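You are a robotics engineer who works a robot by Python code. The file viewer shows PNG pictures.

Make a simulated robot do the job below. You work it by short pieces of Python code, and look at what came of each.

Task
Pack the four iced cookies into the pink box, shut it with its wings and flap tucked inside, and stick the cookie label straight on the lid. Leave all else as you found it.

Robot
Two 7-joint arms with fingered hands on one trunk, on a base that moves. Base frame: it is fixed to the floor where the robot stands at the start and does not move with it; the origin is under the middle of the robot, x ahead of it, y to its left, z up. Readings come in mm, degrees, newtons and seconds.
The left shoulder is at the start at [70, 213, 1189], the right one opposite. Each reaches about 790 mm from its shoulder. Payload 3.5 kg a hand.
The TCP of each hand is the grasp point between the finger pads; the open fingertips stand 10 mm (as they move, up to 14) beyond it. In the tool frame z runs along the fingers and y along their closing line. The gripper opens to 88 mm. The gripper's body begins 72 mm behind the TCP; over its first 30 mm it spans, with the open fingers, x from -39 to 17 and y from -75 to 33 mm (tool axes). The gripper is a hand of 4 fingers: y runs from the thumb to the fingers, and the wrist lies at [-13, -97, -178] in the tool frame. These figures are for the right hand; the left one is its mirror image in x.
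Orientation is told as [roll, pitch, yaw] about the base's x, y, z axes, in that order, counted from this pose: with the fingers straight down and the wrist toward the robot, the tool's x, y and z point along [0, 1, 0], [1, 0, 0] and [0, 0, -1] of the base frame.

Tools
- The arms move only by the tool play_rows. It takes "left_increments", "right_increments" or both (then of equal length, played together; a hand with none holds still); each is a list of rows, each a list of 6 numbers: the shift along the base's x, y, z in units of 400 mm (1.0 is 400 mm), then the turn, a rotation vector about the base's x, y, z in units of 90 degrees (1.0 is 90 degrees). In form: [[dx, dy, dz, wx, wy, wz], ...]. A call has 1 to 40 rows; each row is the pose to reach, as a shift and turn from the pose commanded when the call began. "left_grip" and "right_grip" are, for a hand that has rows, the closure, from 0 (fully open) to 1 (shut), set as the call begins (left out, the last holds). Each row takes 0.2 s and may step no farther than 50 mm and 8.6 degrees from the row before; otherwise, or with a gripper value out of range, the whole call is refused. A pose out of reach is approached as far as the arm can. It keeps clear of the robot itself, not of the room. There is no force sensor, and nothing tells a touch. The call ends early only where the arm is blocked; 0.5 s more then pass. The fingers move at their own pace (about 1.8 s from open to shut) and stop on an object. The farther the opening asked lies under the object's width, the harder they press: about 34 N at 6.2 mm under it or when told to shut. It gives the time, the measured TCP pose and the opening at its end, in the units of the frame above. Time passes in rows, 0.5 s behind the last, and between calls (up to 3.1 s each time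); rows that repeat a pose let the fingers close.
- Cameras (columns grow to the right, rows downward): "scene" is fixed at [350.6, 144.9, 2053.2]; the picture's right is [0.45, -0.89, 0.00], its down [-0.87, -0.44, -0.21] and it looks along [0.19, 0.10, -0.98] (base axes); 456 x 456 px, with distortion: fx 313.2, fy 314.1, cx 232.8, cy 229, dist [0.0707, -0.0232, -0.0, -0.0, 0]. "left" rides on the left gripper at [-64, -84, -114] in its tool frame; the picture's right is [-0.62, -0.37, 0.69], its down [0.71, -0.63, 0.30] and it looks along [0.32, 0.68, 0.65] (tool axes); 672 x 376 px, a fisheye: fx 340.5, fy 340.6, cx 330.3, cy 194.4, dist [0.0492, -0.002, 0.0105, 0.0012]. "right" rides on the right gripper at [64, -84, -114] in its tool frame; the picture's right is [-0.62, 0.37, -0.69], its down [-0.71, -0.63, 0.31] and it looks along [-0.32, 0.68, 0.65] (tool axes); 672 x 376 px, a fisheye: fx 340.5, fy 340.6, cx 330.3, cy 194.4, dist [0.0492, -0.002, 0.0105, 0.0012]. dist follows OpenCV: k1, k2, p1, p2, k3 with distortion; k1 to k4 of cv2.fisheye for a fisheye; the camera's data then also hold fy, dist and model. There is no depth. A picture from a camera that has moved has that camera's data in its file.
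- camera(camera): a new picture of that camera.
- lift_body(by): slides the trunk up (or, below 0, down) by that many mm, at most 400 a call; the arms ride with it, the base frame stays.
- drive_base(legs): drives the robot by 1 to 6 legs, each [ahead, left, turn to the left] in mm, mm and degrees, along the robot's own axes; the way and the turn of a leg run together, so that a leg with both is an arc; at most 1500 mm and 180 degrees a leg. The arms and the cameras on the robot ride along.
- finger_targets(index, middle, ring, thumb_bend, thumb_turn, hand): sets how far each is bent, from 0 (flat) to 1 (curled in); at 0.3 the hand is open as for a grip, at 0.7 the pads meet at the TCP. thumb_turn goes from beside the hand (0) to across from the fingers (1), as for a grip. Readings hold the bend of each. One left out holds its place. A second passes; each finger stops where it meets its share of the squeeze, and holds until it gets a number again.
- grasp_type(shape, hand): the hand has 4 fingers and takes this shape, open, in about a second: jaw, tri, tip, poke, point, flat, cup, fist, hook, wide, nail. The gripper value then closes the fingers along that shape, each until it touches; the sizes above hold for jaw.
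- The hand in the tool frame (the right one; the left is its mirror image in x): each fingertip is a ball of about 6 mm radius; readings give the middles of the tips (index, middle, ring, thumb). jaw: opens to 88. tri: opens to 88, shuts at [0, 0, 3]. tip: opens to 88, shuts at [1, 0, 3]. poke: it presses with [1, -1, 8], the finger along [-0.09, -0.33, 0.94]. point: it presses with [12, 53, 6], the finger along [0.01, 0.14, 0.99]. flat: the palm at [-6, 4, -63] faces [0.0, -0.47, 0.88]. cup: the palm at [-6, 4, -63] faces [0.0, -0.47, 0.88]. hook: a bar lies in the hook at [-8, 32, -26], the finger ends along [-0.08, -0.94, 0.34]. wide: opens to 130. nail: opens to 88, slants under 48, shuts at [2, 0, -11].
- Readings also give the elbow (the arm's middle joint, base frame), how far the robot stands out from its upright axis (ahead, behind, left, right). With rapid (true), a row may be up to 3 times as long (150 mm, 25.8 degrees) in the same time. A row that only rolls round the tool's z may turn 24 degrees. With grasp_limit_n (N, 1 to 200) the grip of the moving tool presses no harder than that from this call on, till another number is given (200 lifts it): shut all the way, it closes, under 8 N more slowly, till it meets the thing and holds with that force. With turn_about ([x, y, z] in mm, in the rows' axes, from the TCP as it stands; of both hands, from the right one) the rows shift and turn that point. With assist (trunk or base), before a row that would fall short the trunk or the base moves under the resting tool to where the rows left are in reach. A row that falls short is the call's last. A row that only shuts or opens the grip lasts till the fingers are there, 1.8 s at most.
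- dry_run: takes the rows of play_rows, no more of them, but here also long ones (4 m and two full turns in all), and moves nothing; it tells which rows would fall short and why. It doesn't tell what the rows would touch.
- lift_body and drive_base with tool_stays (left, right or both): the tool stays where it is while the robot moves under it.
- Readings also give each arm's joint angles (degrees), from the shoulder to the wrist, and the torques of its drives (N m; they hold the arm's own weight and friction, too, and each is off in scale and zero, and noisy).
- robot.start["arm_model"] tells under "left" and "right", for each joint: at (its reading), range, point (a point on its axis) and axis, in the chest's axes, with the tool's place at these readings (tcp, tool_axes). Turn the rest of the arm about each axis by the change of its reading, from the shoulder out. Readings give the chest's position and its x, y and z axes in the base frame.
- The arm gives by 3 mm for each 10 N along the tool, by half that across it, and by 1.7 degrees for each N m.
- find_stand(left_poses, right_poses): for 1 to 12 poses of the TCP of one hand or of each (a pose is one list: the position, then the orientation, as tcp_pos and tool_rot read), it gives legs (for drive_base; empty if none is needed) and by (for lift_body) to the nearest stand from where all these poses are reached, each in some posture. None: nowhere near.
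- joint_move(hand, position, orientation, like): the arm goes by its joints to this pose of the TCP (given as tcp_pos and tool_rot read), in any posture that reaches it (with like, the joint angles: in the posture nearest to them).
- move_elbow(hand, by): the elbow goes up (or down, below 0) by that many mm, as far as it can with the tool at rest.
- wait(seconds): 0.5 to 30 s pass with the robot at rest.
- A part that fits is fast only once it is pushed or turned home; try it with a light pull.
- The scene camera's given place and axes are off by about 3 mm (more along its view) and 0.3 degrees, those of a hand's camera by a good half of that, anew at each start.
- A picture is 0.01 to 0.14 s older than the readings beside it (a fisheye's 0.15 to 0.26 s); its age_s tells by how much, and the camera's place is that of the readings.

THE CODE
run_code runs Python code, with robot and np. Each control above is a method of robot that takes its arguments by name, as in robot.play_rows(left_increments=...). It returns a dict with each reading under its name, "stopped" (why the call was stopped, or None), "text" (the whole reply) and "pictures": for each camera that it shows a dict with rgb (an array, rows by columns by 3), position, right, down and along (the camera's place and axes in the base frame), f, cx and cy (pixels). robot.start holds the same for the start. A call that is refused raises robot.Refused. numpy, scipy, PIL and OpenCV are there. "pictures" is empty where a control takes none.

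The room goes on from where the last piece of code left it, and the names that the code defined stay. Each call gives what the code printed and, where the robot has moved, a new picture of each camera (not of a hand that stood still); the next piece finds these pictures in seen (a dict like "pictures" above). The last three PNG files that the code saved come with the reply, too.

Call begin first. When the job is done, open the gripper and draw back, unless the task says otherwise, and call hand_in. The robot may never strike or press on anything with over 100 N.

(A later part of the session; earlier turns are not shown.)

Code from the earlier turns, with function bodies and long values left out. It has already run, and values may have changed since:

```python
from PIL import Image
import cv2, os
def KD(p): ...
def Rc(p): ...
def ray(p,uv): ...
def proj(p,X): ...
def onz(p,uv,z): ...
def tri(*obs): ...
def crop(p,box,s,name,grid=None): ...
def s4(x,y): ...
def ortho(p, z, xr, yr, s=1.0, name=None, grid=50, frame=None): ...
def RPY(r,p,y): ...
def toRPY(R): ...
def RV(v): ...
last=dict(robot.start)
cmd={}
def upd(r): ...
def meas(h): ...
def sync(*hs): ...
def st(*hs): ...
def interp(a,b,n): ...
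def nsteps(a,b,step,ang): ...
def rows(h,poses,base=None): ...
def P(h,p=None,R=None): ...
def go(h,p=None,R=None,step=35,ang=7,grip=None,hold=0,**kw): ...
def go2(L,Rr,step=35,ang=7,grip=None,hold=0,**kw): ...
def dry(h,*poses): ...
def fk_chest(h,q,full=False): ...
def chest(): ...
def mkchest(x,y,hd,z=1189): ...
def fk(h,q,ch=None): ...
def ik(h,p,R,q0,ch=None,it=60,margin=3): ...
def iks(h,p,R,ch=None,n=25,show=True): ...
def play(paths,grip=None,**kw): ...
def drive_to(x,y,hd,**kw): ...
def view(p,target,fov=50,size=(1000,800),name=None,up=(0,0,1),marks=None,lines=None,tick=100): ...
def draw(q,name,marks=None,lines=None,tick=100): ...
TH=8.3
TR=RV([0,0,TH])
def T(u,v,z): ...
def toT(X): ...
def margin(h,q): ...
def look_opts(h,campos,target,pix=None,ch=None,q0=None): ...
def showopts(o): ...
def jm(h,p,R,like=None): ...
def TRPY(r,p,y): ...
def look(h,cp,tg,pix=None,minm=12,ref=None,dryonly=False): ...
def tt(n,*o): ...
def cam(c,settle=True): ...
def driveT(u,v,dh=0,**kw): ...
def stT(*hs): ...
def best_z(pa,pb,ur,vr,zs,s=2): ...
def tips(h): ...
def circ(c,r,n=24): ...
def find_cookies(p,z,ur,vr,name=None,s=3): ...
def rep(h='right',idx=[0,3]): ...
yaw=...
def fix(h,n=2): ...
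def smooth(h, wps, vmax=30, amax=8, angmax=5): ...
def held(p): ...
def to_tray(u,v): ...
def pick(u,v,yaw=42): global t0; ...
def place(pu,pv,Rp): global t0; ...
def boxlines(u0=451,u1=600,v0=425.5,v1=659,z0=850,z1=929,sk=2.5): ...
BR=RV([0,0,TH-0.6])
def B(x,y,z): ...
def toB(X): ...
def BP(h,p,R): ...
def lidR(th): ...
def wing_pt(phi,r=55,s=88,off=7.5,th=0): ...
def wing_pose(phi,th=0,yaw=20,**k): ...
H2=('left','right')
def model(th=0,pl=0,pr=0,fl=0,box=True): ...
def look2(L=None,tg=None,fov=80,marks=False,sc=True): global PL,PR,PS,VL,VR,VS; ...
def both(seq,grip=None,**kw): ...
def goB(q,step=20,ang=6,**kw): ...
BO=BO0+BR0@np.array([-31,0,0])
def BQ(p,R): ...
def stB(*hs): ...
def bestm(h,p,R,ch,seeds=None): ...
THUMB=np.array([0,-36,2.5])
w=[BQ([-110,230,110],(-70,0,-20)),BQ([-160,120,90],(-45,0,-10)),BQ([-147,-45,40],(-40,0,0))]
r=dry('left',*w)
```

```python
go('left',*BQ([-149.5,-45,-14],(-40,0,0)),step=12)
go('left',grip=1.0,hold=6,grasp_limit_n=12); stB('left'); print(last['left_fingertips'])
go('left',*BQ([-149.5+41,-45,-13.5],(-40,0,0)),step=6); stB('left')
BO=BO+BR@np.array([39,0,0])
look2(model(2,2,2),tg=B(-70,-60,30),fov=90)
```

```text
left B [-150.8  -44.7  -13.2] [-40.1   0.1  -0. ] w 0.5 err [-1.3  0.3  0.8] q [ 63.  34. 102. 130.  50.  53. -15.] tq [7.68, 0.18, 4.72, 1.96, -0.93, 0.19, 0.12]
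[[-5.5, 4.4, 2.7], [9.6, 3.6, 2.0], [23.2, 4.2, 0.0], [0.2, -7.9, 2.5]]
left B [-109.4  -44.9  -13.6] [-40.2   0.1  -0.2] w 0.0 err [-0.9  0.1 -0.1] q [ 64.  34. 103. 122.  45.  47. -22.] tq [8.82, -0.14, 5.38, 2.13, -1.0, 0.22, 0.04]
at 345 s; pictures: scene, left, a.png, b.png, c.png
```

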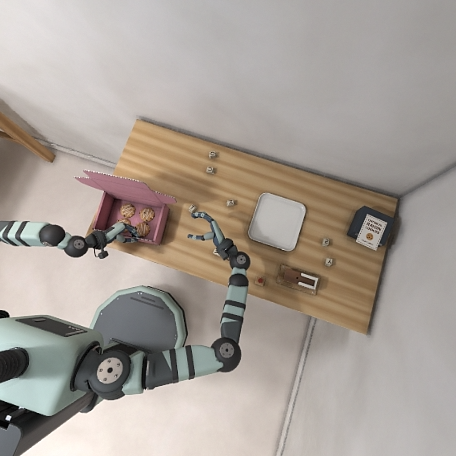

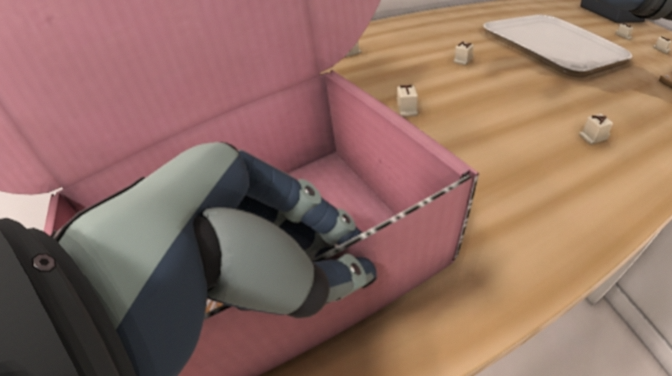

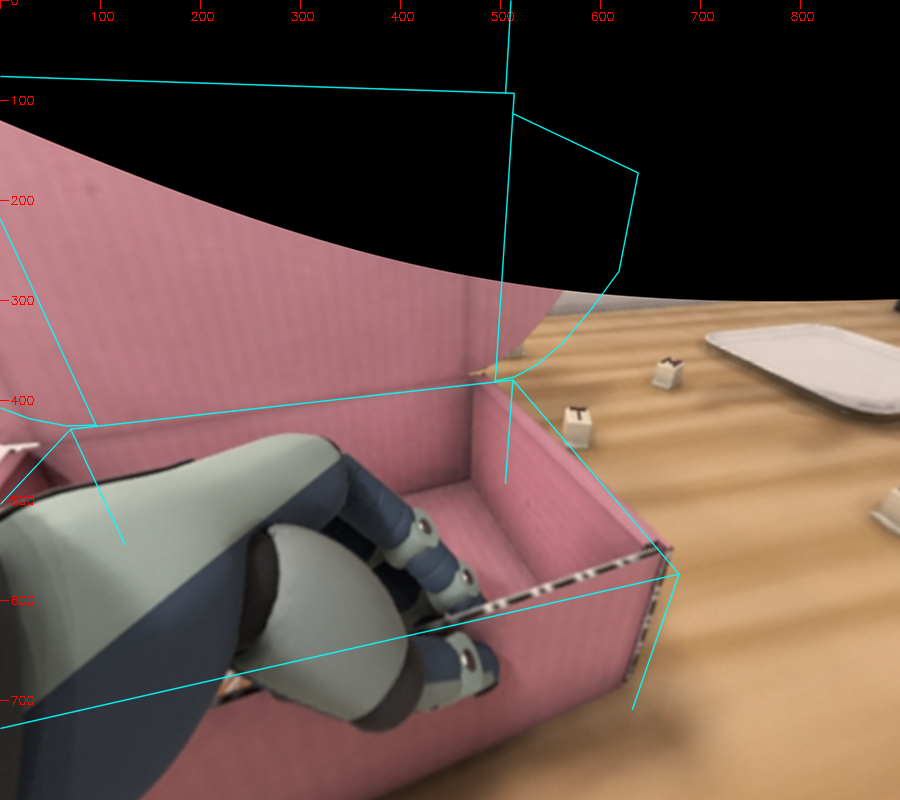

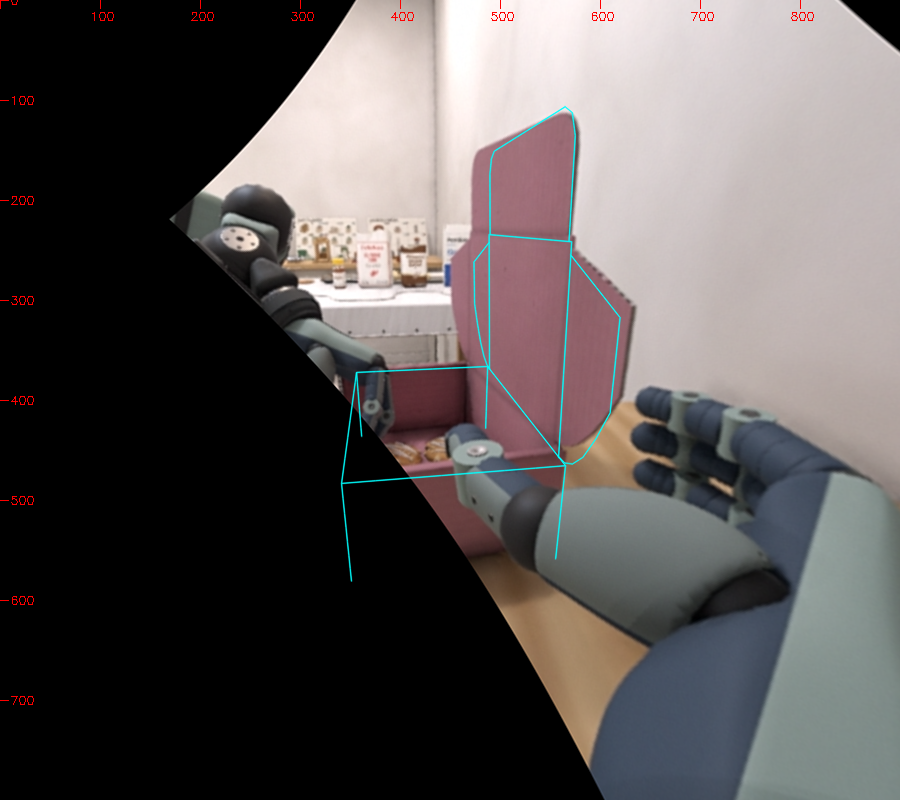

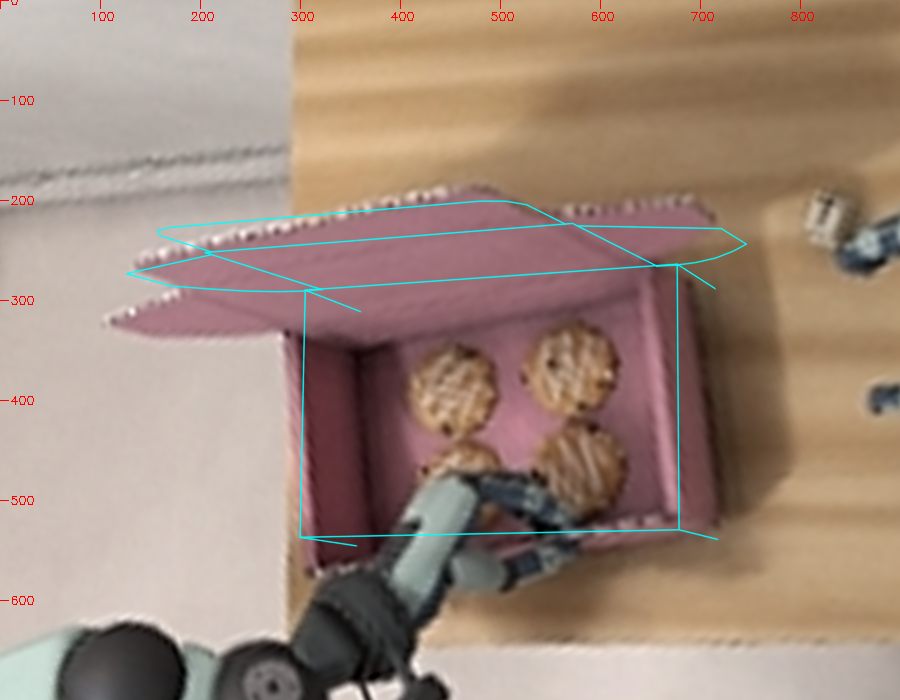

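```python
from scipy.optimize import least_squares
def boxfit(obs,setit=True):
    global BO,BR
    def res(x):
        O=T(x[0],x[1],929); R=RV([0,0,TH+x[2]]); out=[]
        for c,uv,m in obs:
            d=ray(c,uv); e=O+R@np.array(m,float)-c['position']; out+=list(np.cross(d,e))
        return out
    s=least_squares(res,[*toT(BO)[:2],0]); print('box u,v,yaw',s.x.round(1),'res',np.linalg.norm(np.reshape(s.fun,(-1,3)),axis=1).round(1))
    if setit: BO=T(s.x[0],s.x[1],929); BR=RV([0,0,TH+s.x[2]])
    return s.x
FRT=(-150.5,-116.5,0);FLT=(-150.5,116.5,0);BRT=(0,-116.5,0);BLT=(0,116.5,0);FRB=(-150.5,-116.5,-79);FLB=(-150.5,116.5,-79)
boxfit([(VL,(672,549),FRT),(VL,(485,373),BRT),(VL,(630,683),FRB),(VL,(38,447),(-2,105,0))],False)
p0,Rl0=cmd['left']
go('left',p0+TR@np.array([0,-5,0]),RV([0,0,-7])@Rl0,ang=2); stB('left')
look2(model(2,2,2),tg=B(-70,-60,30),fov=90)
```

```text
box u,v,yaw [603.1 555.6   6.8] res [0.4 1.6 0.9 3.5]
left B [-146.9  -49.3  -12.8] [-39.8  -0.1  -6.6] w 0.0 err [0.6 0.7 0.7] q [ 65.  35. 103. 119.  43.  39. -30.] tq [8.46, 0.58, 5.54, 2.01, -1.23, -0.13, -0.07]
at 347 s; pictures: scene, left, a.png, b.png, c.png
```

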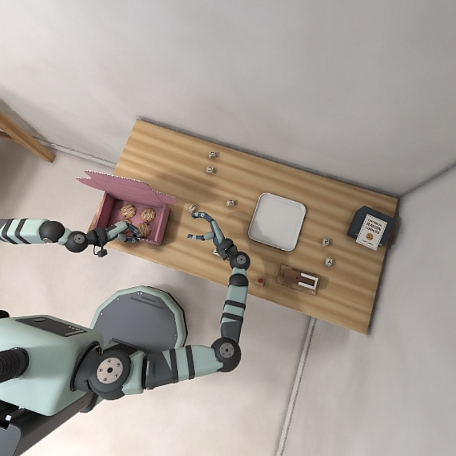

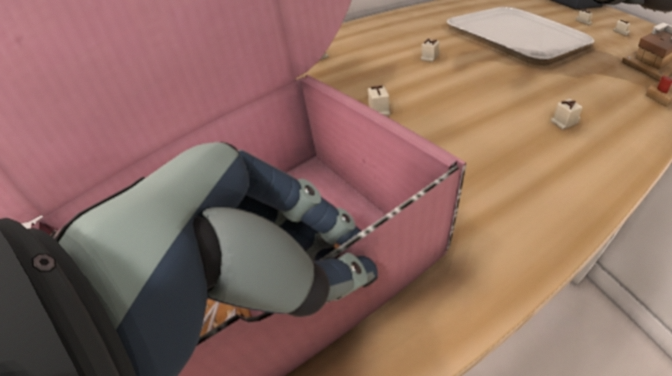

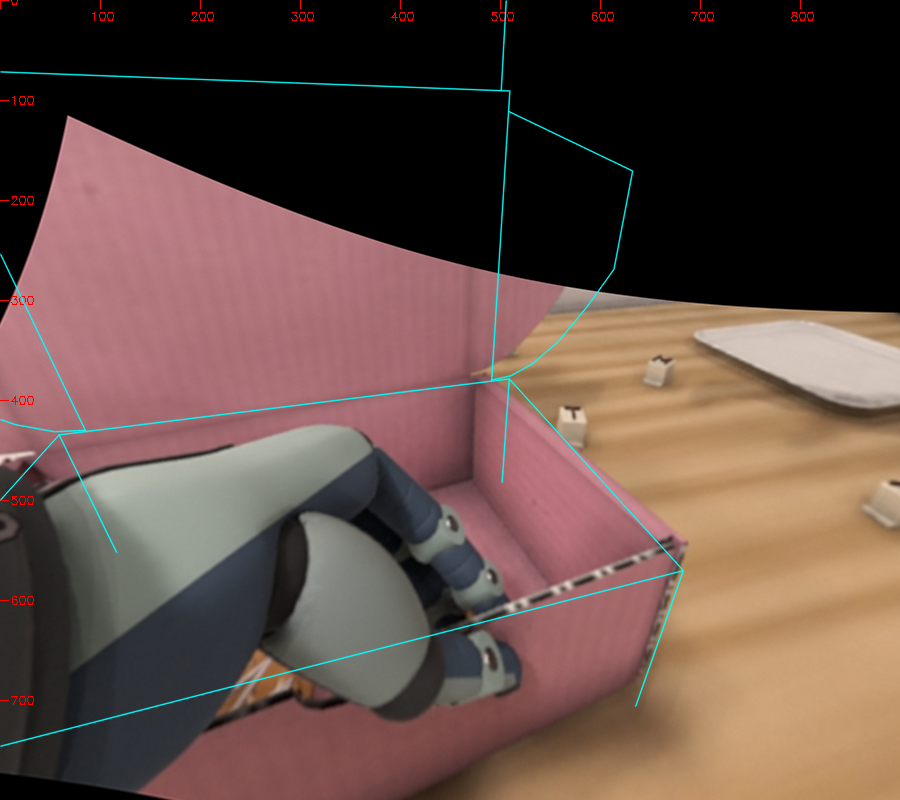

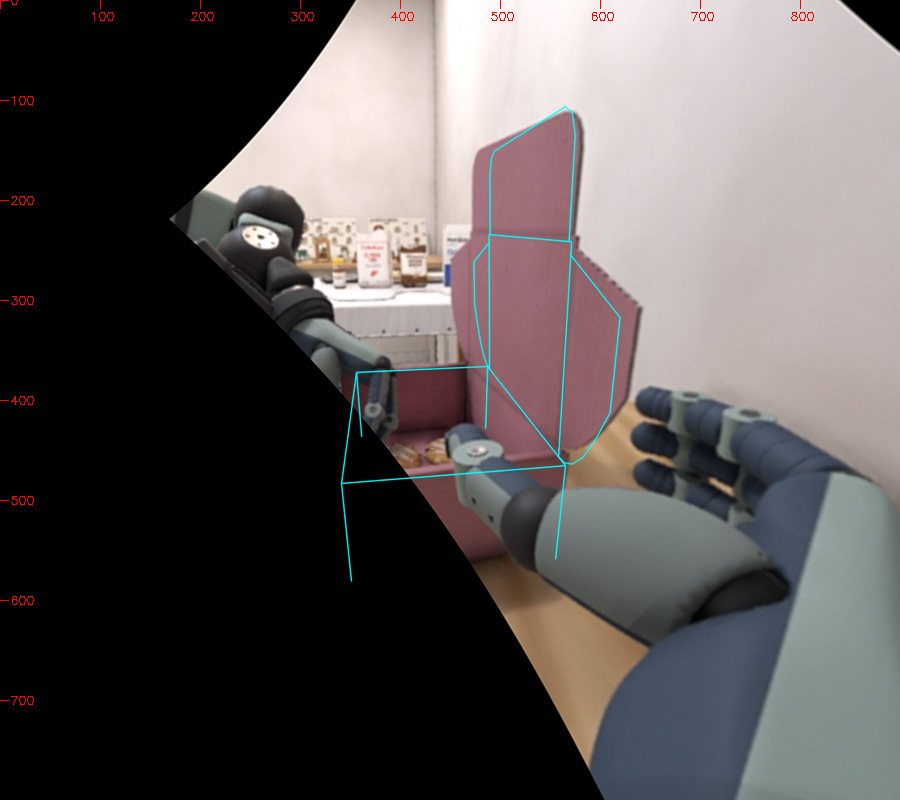

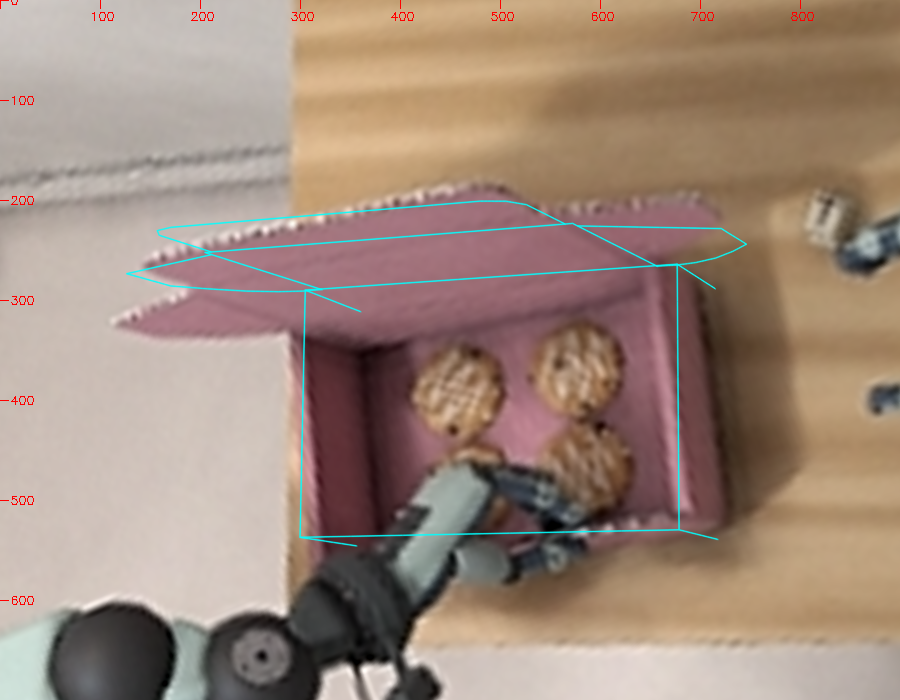

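```python
boxfit([(VL,(688,545),FRT),(VL,(485,373),BRT),(VL,(641,677),FRB),(VL,(35,457),(-2,105,0))])
piv=meas('left')[0]; print('pivot',toB(piv))
go('left',cmd['left'][0],RV([0,0,7])@cmd['left'][1],ang=3)
def wingR(phi,th=2,**k):
    k.setdefault('s',68); k.setdefault('r',56); yaw=k.pop('yaw',3)
    R=RPY(90,0,yaw); return BQ(wing_pt(phi,th=th,**k)-R@THUMB,R)
a=wingR(-15)
go('right',a[0]+BR@np.array([0,-60,0]),a[1]); go('right',*a,step=15); fix('right'); stB('right')
# square the box: rotate the frame about the pivot
yaw=np.degrees(np.arctan2(BR[1,0],BR[0,0]))-TH
Rz=RV([0,0,-yaw+0.5]); BO=piv+Rz@(BO-piv); BR=Rz@BR
go('right',*wingR(2),step=4); stB('right')
look2(model(2,2,2),tg=B(-70,-60,30),fov=90)
```

```text
box u,v,yaw [601.5 552.4   7.3] res [0.9 0.8 0.6 2.4]
pivot [-147.6  -40.   -12.7]
!! ['right hand out of reach, approached as far as the arm can: row 5 (row 5: the arm is stretched; short by 4.0 mm and 0.0 degrees)']
Traceback (most recent call last):
  File "code57", line 9, in <module>
    go('right',a[0]+BR@np.array([0,-60,0]),a[1]); go('right',*a,step=15); fix('right'); stB('right')
    ~~^^^^^^^^^^^^^^^^^^^^^^^^^^^^^^^^^^^^^^^^^^
  File "code4", line 43, in go
    return play({h:path},None if grip is None else {h:grip},**kw)
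  File "code5", line 50, in play
    print('!!',odd); sync(*paths.keys()); raise RuntimeError('move ended early')
                                          ^^^^^^^^^^^^^^^^^^^^^^^^^^^^^^^^^^^^^^
RuntimeError: move ended early
at 349 s; pictures: scene, right, left
```

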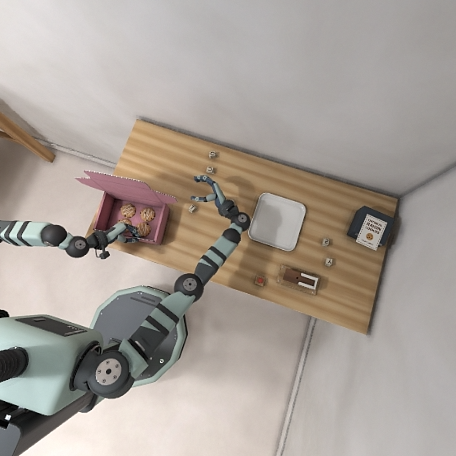

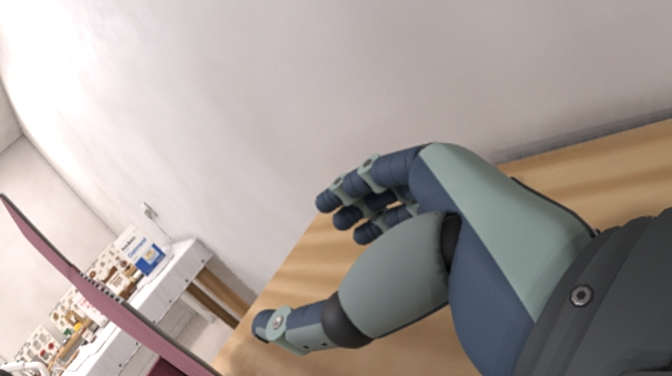

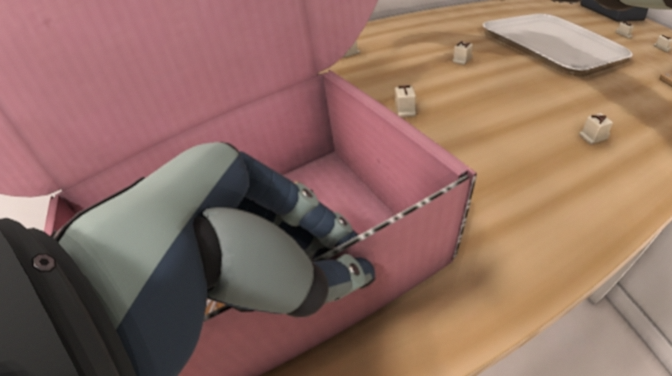

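```python
driveT(44,535,tool_stays='both'); stB()
piv=meas('left')[0]
a=wingR(-15)
go('right',a[0]+BR@np.array([0,-50,0]),a[1]); go('right',*a,step=15); fix('right'); stB('right')
yaw=np.degrees(np.arctan2(BR[1,0],BR[0,0]))-TH
Rz=RV([0,0,-yaw+0.5]); BO=piv+Rz@(BO-piv); BR=Rz@BR
go('right',*wingR(2),step=4); stB('right')
look2(model(2,2,2),tg=B(-70,-60,30),fov=90)
```

```text
base [-34.2, 535.4, 8.5]
baseT [ 43.4 534.7] 0.1999999999999993
left B [-149.7  -38.9  -11.9] [-39.7   0.   -7.7] w 0.0 err [0. 0. 0.] q [ 64.  35. 102. 128.  49.  52. -17.] tq [7.48, -0.27, 5.03, 1.66, -0.99, 0.11, 0.0]
right B [  50.4 -220.5   70.2] [90.1  0.2  2.8] w 60.2 err [0. 0. 0.] q [ 67.  43.  93.  50. -14. -57.  -8.] tq [16.1, 2.67, 5.8, 0.61, -1.05, -0.14, -0.05]
right B [  55.1 -157.5   70.4] [90.1  0.3  3. ] w 60.2 err [-0.3  0.3  1.7] q [ 68.  42.  90.  60. -15. -46.  -9.] tq [15.45, 2.05, 6.63, 0.75, -1.2, -0.16, -0.02]
right B [  39.3 -164.5   68.5] [89.7  0.   2.9] w 59.5 err [ 0.  -2.7  0.3] q [ 66.  54.  88.  76. -18. -35. -10.] tq [13.21, 2.75, 7.2, 1.19, -1.34, -0.23, -0.04]
at 358 s; pictures: scene, right, a.png, b.png, c.png
```

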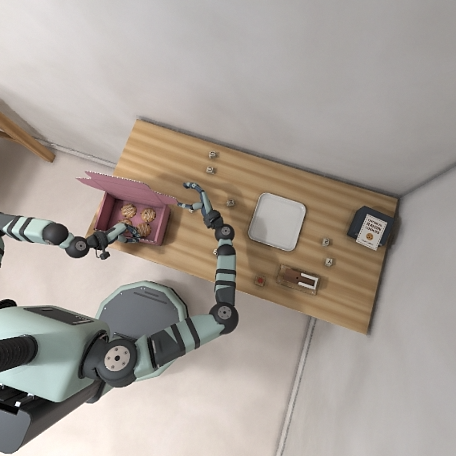

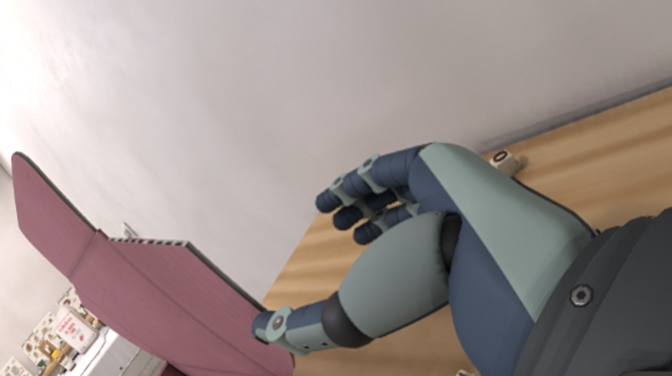

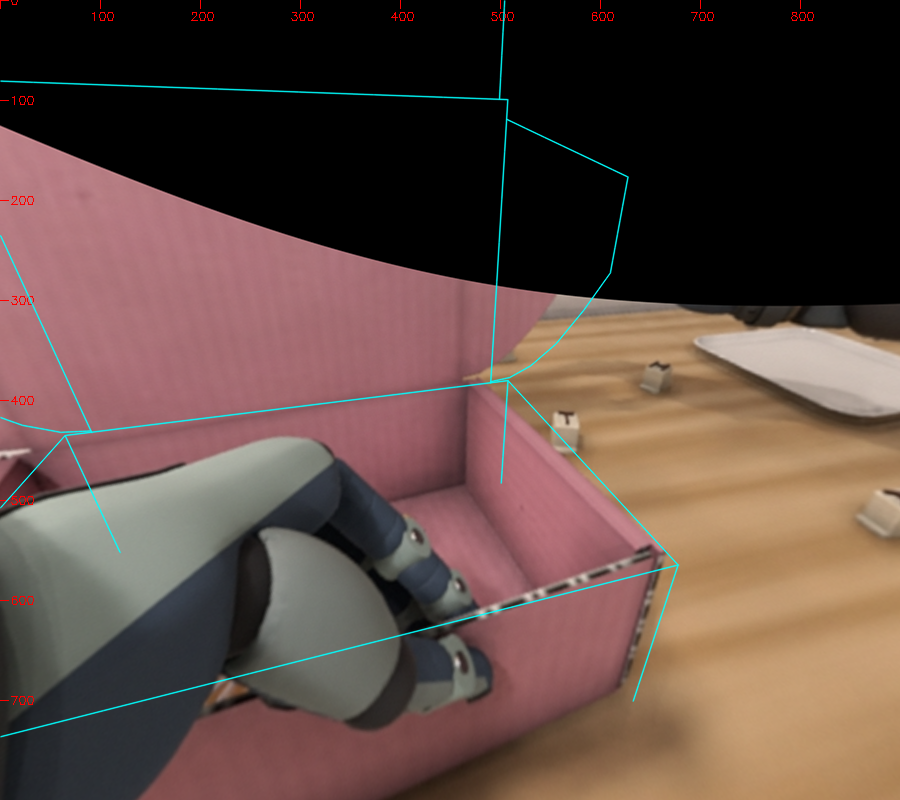

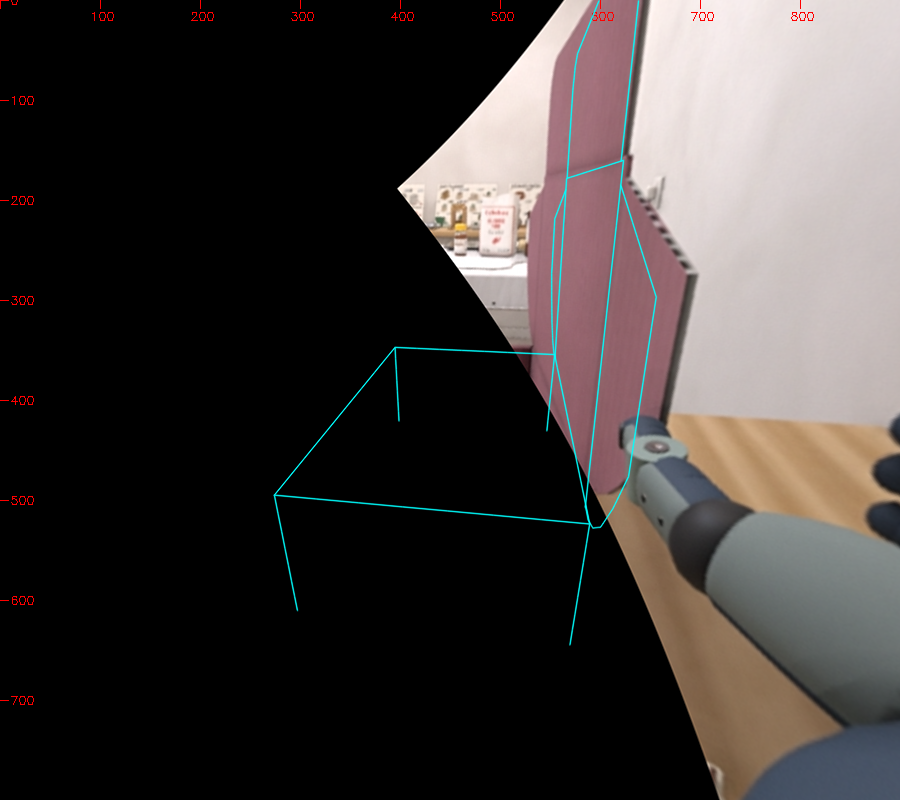

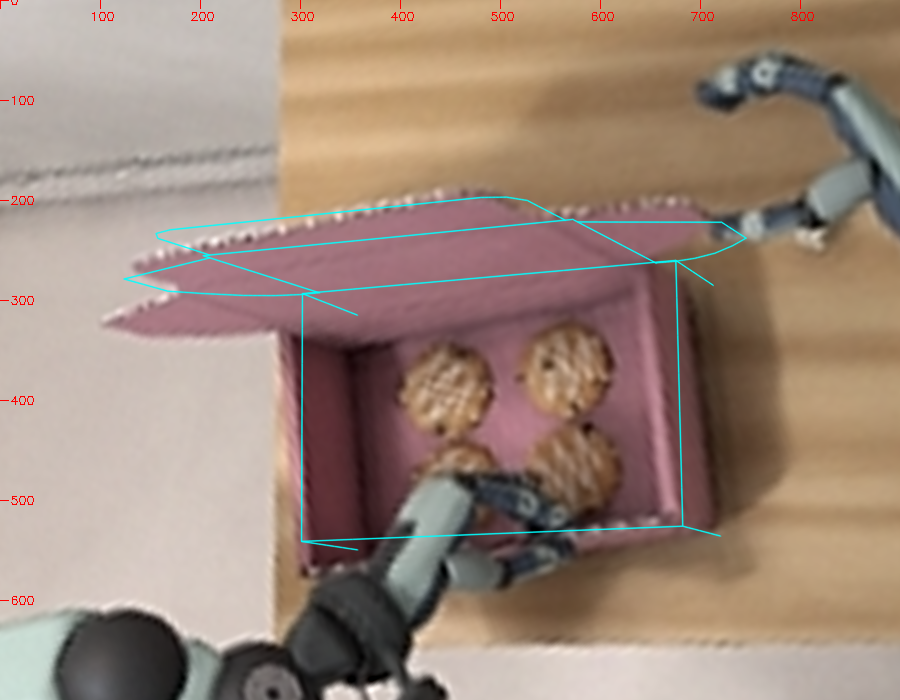

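```python
boxfit([(VL,(662,553),FRT),(VL,(477,378),BRT),(VL,(625,689),FRB),(VL,(31,452),(-2,105,0)),(VR,(697,273),lidR(2)@np.array([-2,-173,112])),(VR,(632,156),lidR(2)@np.array([0,-105,143.5]))])
a=wingR(-15,r=50)
pc=toB(cmd['right'][0])
go('right',*BQ([pc[0],-200,68],BR.T@a[1])); go('right',a[0]+BR@np.array([0,-45,0]),a[1]); go('right',*a,step=15); fix('right'); stB()
tl0=np.array(last['left_joint torques']); zl0=cmd['left'][0][2]
for dz in(2,4,5.5):
    go('left',np.r_[cmd['left'][0][:2],zl0-dz],step=3,hold=1); print(dz,toB(meas('left')[0]),(np.array(last['left_joint torques'])-tl0).round(2).tolist(),tips('left')[:,2]-929)
def Jv(h,pt=None):
    p,R,pts=fk(h,last[h+'_joint angles']); _,_,_,ax=fk_chest(h,last[h+'_joint angles'],True); ax=ax@chest()[1].T
    return np.cross(ax,(p if pt is None else pt)-pts)/1000
def force(h,dt,pt=None):
    W=np.array([.15,.15,.25,.25,1,1,1]); return -np.linalg.lstsq(Jv(h,pt)*W[:,None],np.array(dt)*W,rcond=None)[0]@BR
print('F on hand',force('left',np.array(last['left_joint torques'])-tl0))
```

```text
box u,v,yaw [602.3 551.5   6.5] res [0.4 0.6 1.7 2.8 2.9 2.1]
left B [-149.5  -40.6  -13.7] [-39.7   0.   -7. ] w 0.0 err [ 0.3 -0.5 -1.8] q [ 64.  35. 102. 128.  49.  52. -17.] tq [7.71, 0.38, 5.09, 2.01, -0.92, 0.34, 0.08]
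right B [  53.6 -151.8   67.9] [90.1 -0.1  3.3] w 60.9 err [-0.3  0.2 -0.8] q [ 69.  43.  88.  62. -17. -44.  -8.] tq [16.06, 2.44, 6.26, 1.19, -1.23, 0.02, -0.09]
2 [-149.6  -42.   -13.8] [-0.54, 0.29, -0.91, -0.21, 0.46, -0.29, -0.06] [-13.3 -20.6 -26.  -15.1]
4 [-149.7  -41.9  -14.2] [-1.81, 0.56, -2.54, -0.68, 0.89, -0.46, -0.29] [-13.7 -21.  -26.5 -15.7]
5.5 [-149.5  -40.8  -14.9] [-1.69, 0.83, -3.21, -1.35, 1.25, -0.51, -0.38] [-13.9 -21.3 -28.1 -16.4]
F on hand [0.4 1.3 8.4]
at 366 s; pictures: scene, right
```

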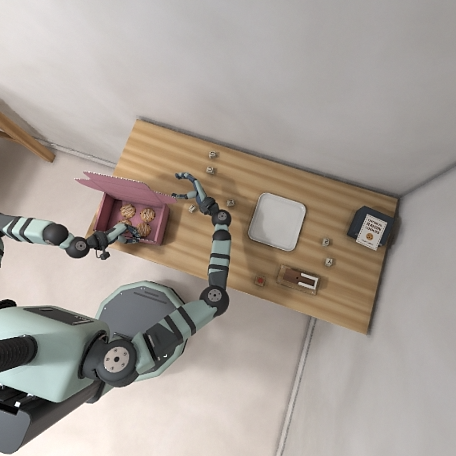

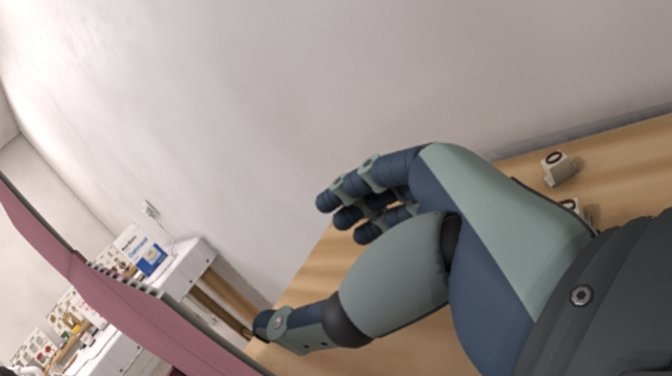

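```python
tr0=np.array(last['right_joint torques'])
def thumbF(h,t0): 
    return force(h,np.r_[0,0,0,0,(np.array(last[h+'_joint torques'])-t0)[4:]],tips(h)[3])
for seg in([-8,-2,3,8],[13,18],[23,28,35]):
    play({'right':[wingR(a,r=50) for a in seg]}); print(seg[-1],(np.array(last['right_joint torques'])-tr0).round(2).tolist(),'L',force('left',np.array(last['left_joint torques'])-tl0))
look2(model(2,2,35),tg=B(-70,-60,30),fov=90)
```

```text
8 [-0.4, 0.59, -0.24, 1.08, 0.06, -0.1, -0.04] L [ 0.4 -0.3  7.7]
18 [-0.72, 1.01, 0.03, 1.28, 0.09, -0.3, 0.03] L [-0.6  0.8  8.4]
35 [-1.4, 0.02, -0.17, 1.72, 0.07, -0.44, -0.07] L [-2.1  2.   8.7]
at 369 s; pictures: scene, right, a.png, b.png, c.png
```

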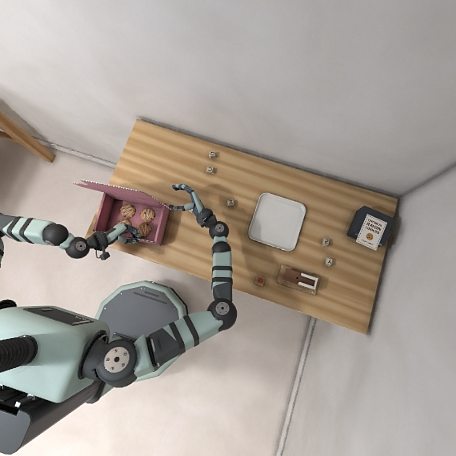

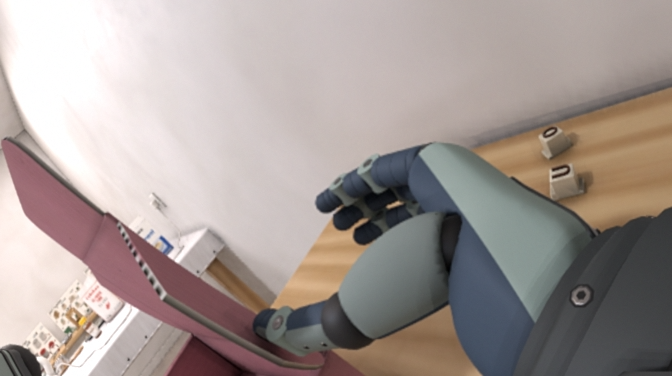

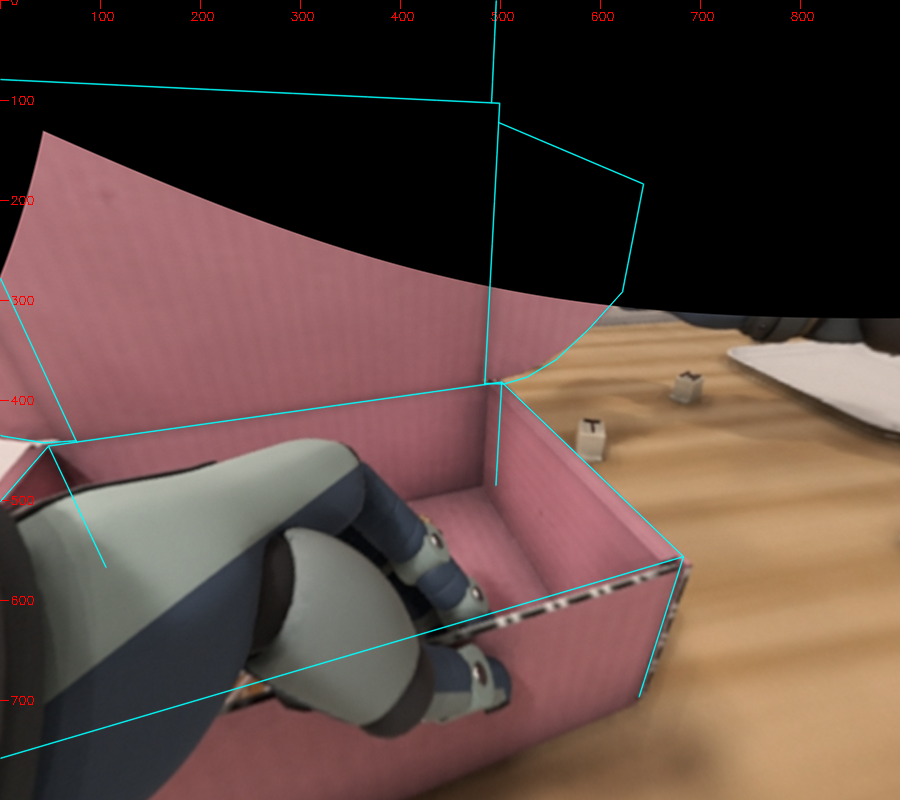

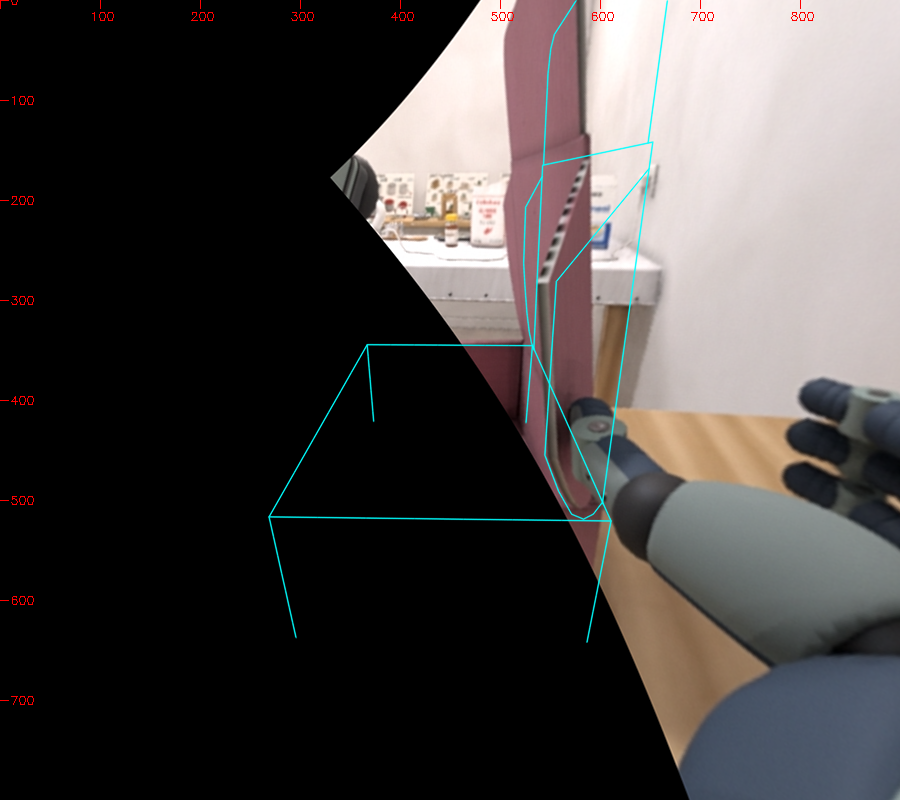

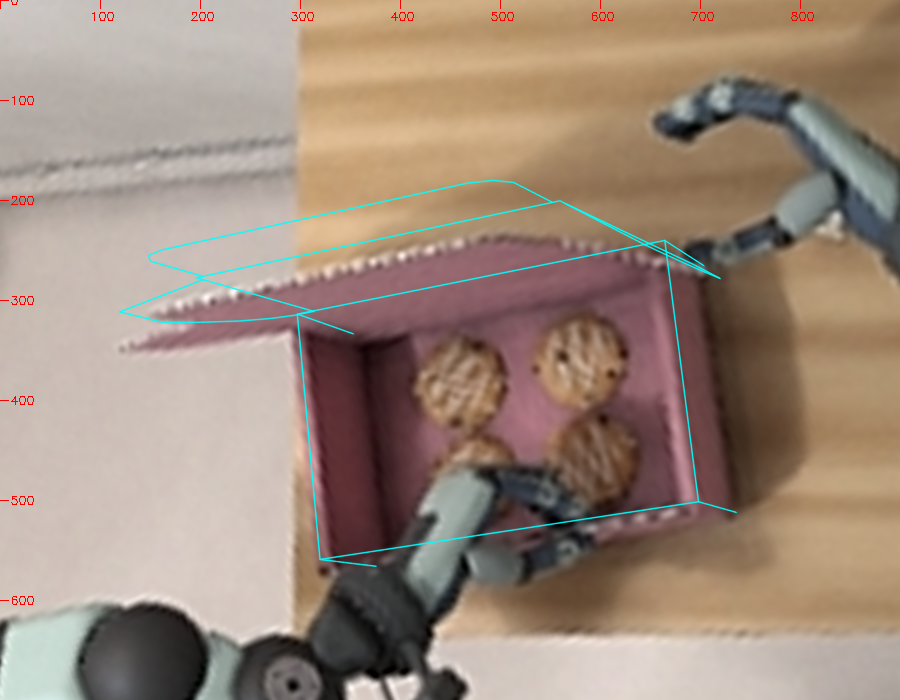

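```python
def wristF(h,t0,pt):
    J=Jv(h,pt)[4:]; dt=(np.array(last[h+'_joint torques'])-t0)[4:]
    return -np.linalg.lstsq(J,dt,rcond=0.25)[0]@BR
for seg in([26,31,36,41],[46,51,56],[61,66,71]):
    play({'right':[wingR(a,r=50,th=9) for a in seg]}); print(seg[-1],(np.array(last['right_joint torques'])-tr0).round(2).tolist(),'R',wristF('right',tr0,tips('right')[3]),'L',force('left',np.array(last['left_joint torques'])-tl0))
    if np.abs((np.array(last['right_joint torques'])-tr0)[4:]).max()>1.0: break
look2(model(9,2,seg[-1]),tg=B(-70,-60,30),fov=90)
```

```text
41 [-2.88, 1.05, -0.47, 1.79, 0.12, -0.42, -0.11] R [ 2.2 -0.7  0.3] L [-0.7 -0.8  7.5]
56 [-2.83, 0.8, -0.19, 1.82, 0.19, -0.45, -0.09] R [ 2.4 -0.7  0.5] L [-0.8  0.5  7.8]
71 [-2.53, 0.67, -0.01, 2.14, 0.15, -0.31, -0.06] R [ 1.7 -0.5  0.4] L [-0.2  0.8  7.6]
at 374 s; pictures: scene, right, a.png, b.png, c.png
```

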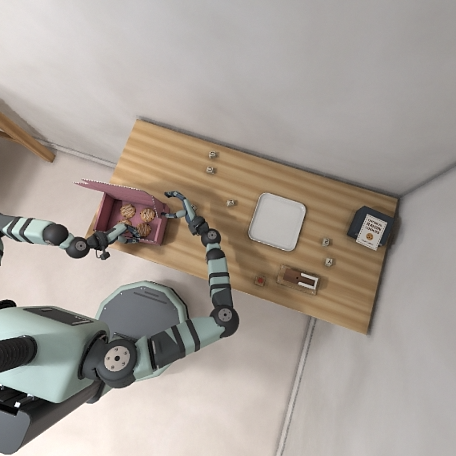

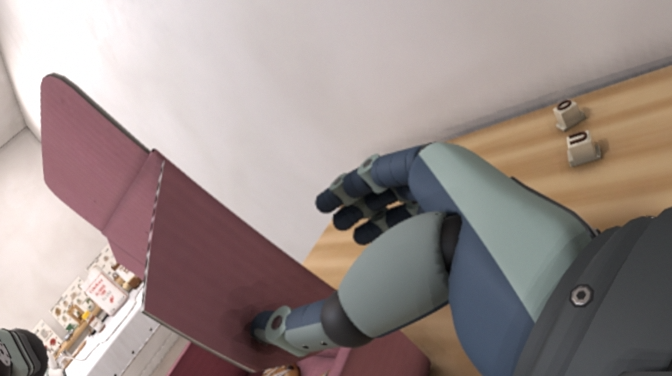

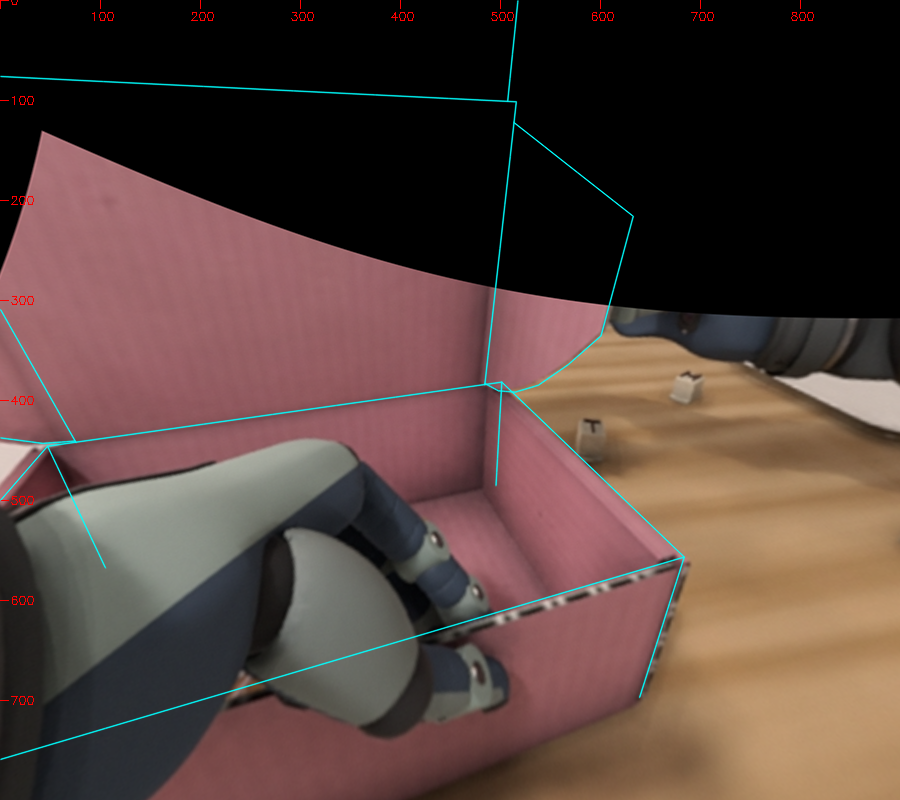

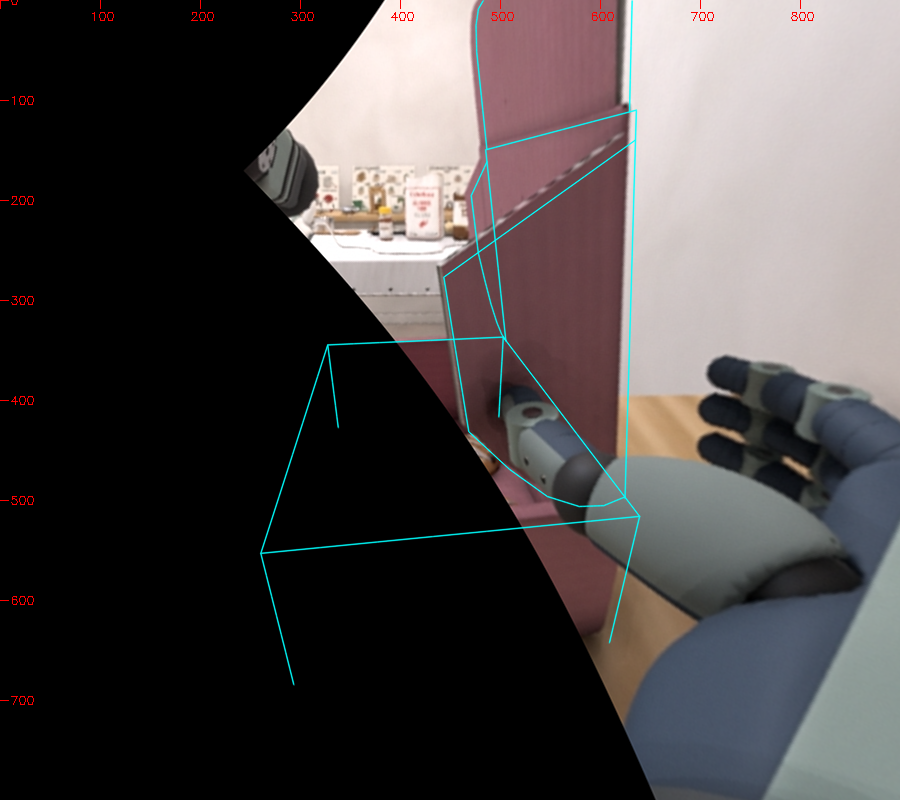

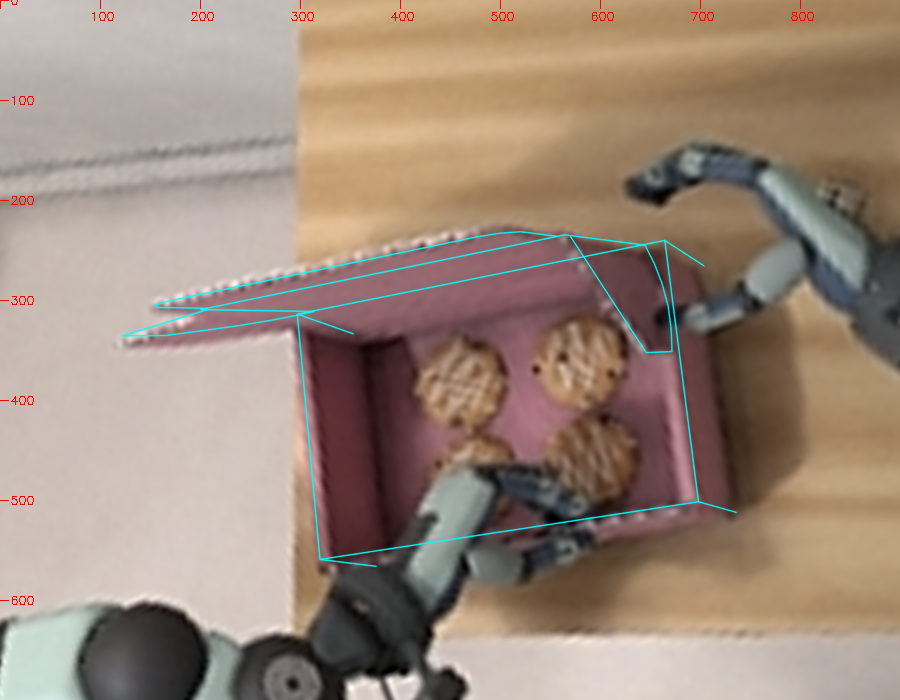

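```python
for seg in([76,81,86,91],[96,101,106,110]):
    play({'right':[wingR(a,r=50,th=7) for a in seg]}); print(seg[-1],(np.array(last['right_joint torques'])-tr0).round(2).tolist(),'L',force('left',np.array(last['left_joint torques'])-tl0))
Q1=cam('right'); view(Q1,B(-70,-60,30),90,(900,800),'d.png',lines=model(6,2,110))
play({'right':[wingR(a,r=50,th=7) for a in (102,94,86,78,70,62,54,46)]})
go('right',*BQ([-40,-215,90],(85,0,15)))
look2(model(5,2,80),tg=B(-70,-60,30),fov=90)
Image.fromarray(np.hstack([np.array(Image.open('d.png')),np.array(Image.open('a.png'))])).save('a.png'); os.remove('d.png')
```

```text
91 [-2.3, 0.15, 0.06, 1.92, 0.25, -0.11, -0.07] L [-0.3  1.2  8.2]
110 [-2.33, -0.39, 0.2, 1.9, 0.14, -0.11, -0.07] L [0.1 0.2 7.4]
at 381 s; pictures: scene, right, b.png, c.png, a.png
```

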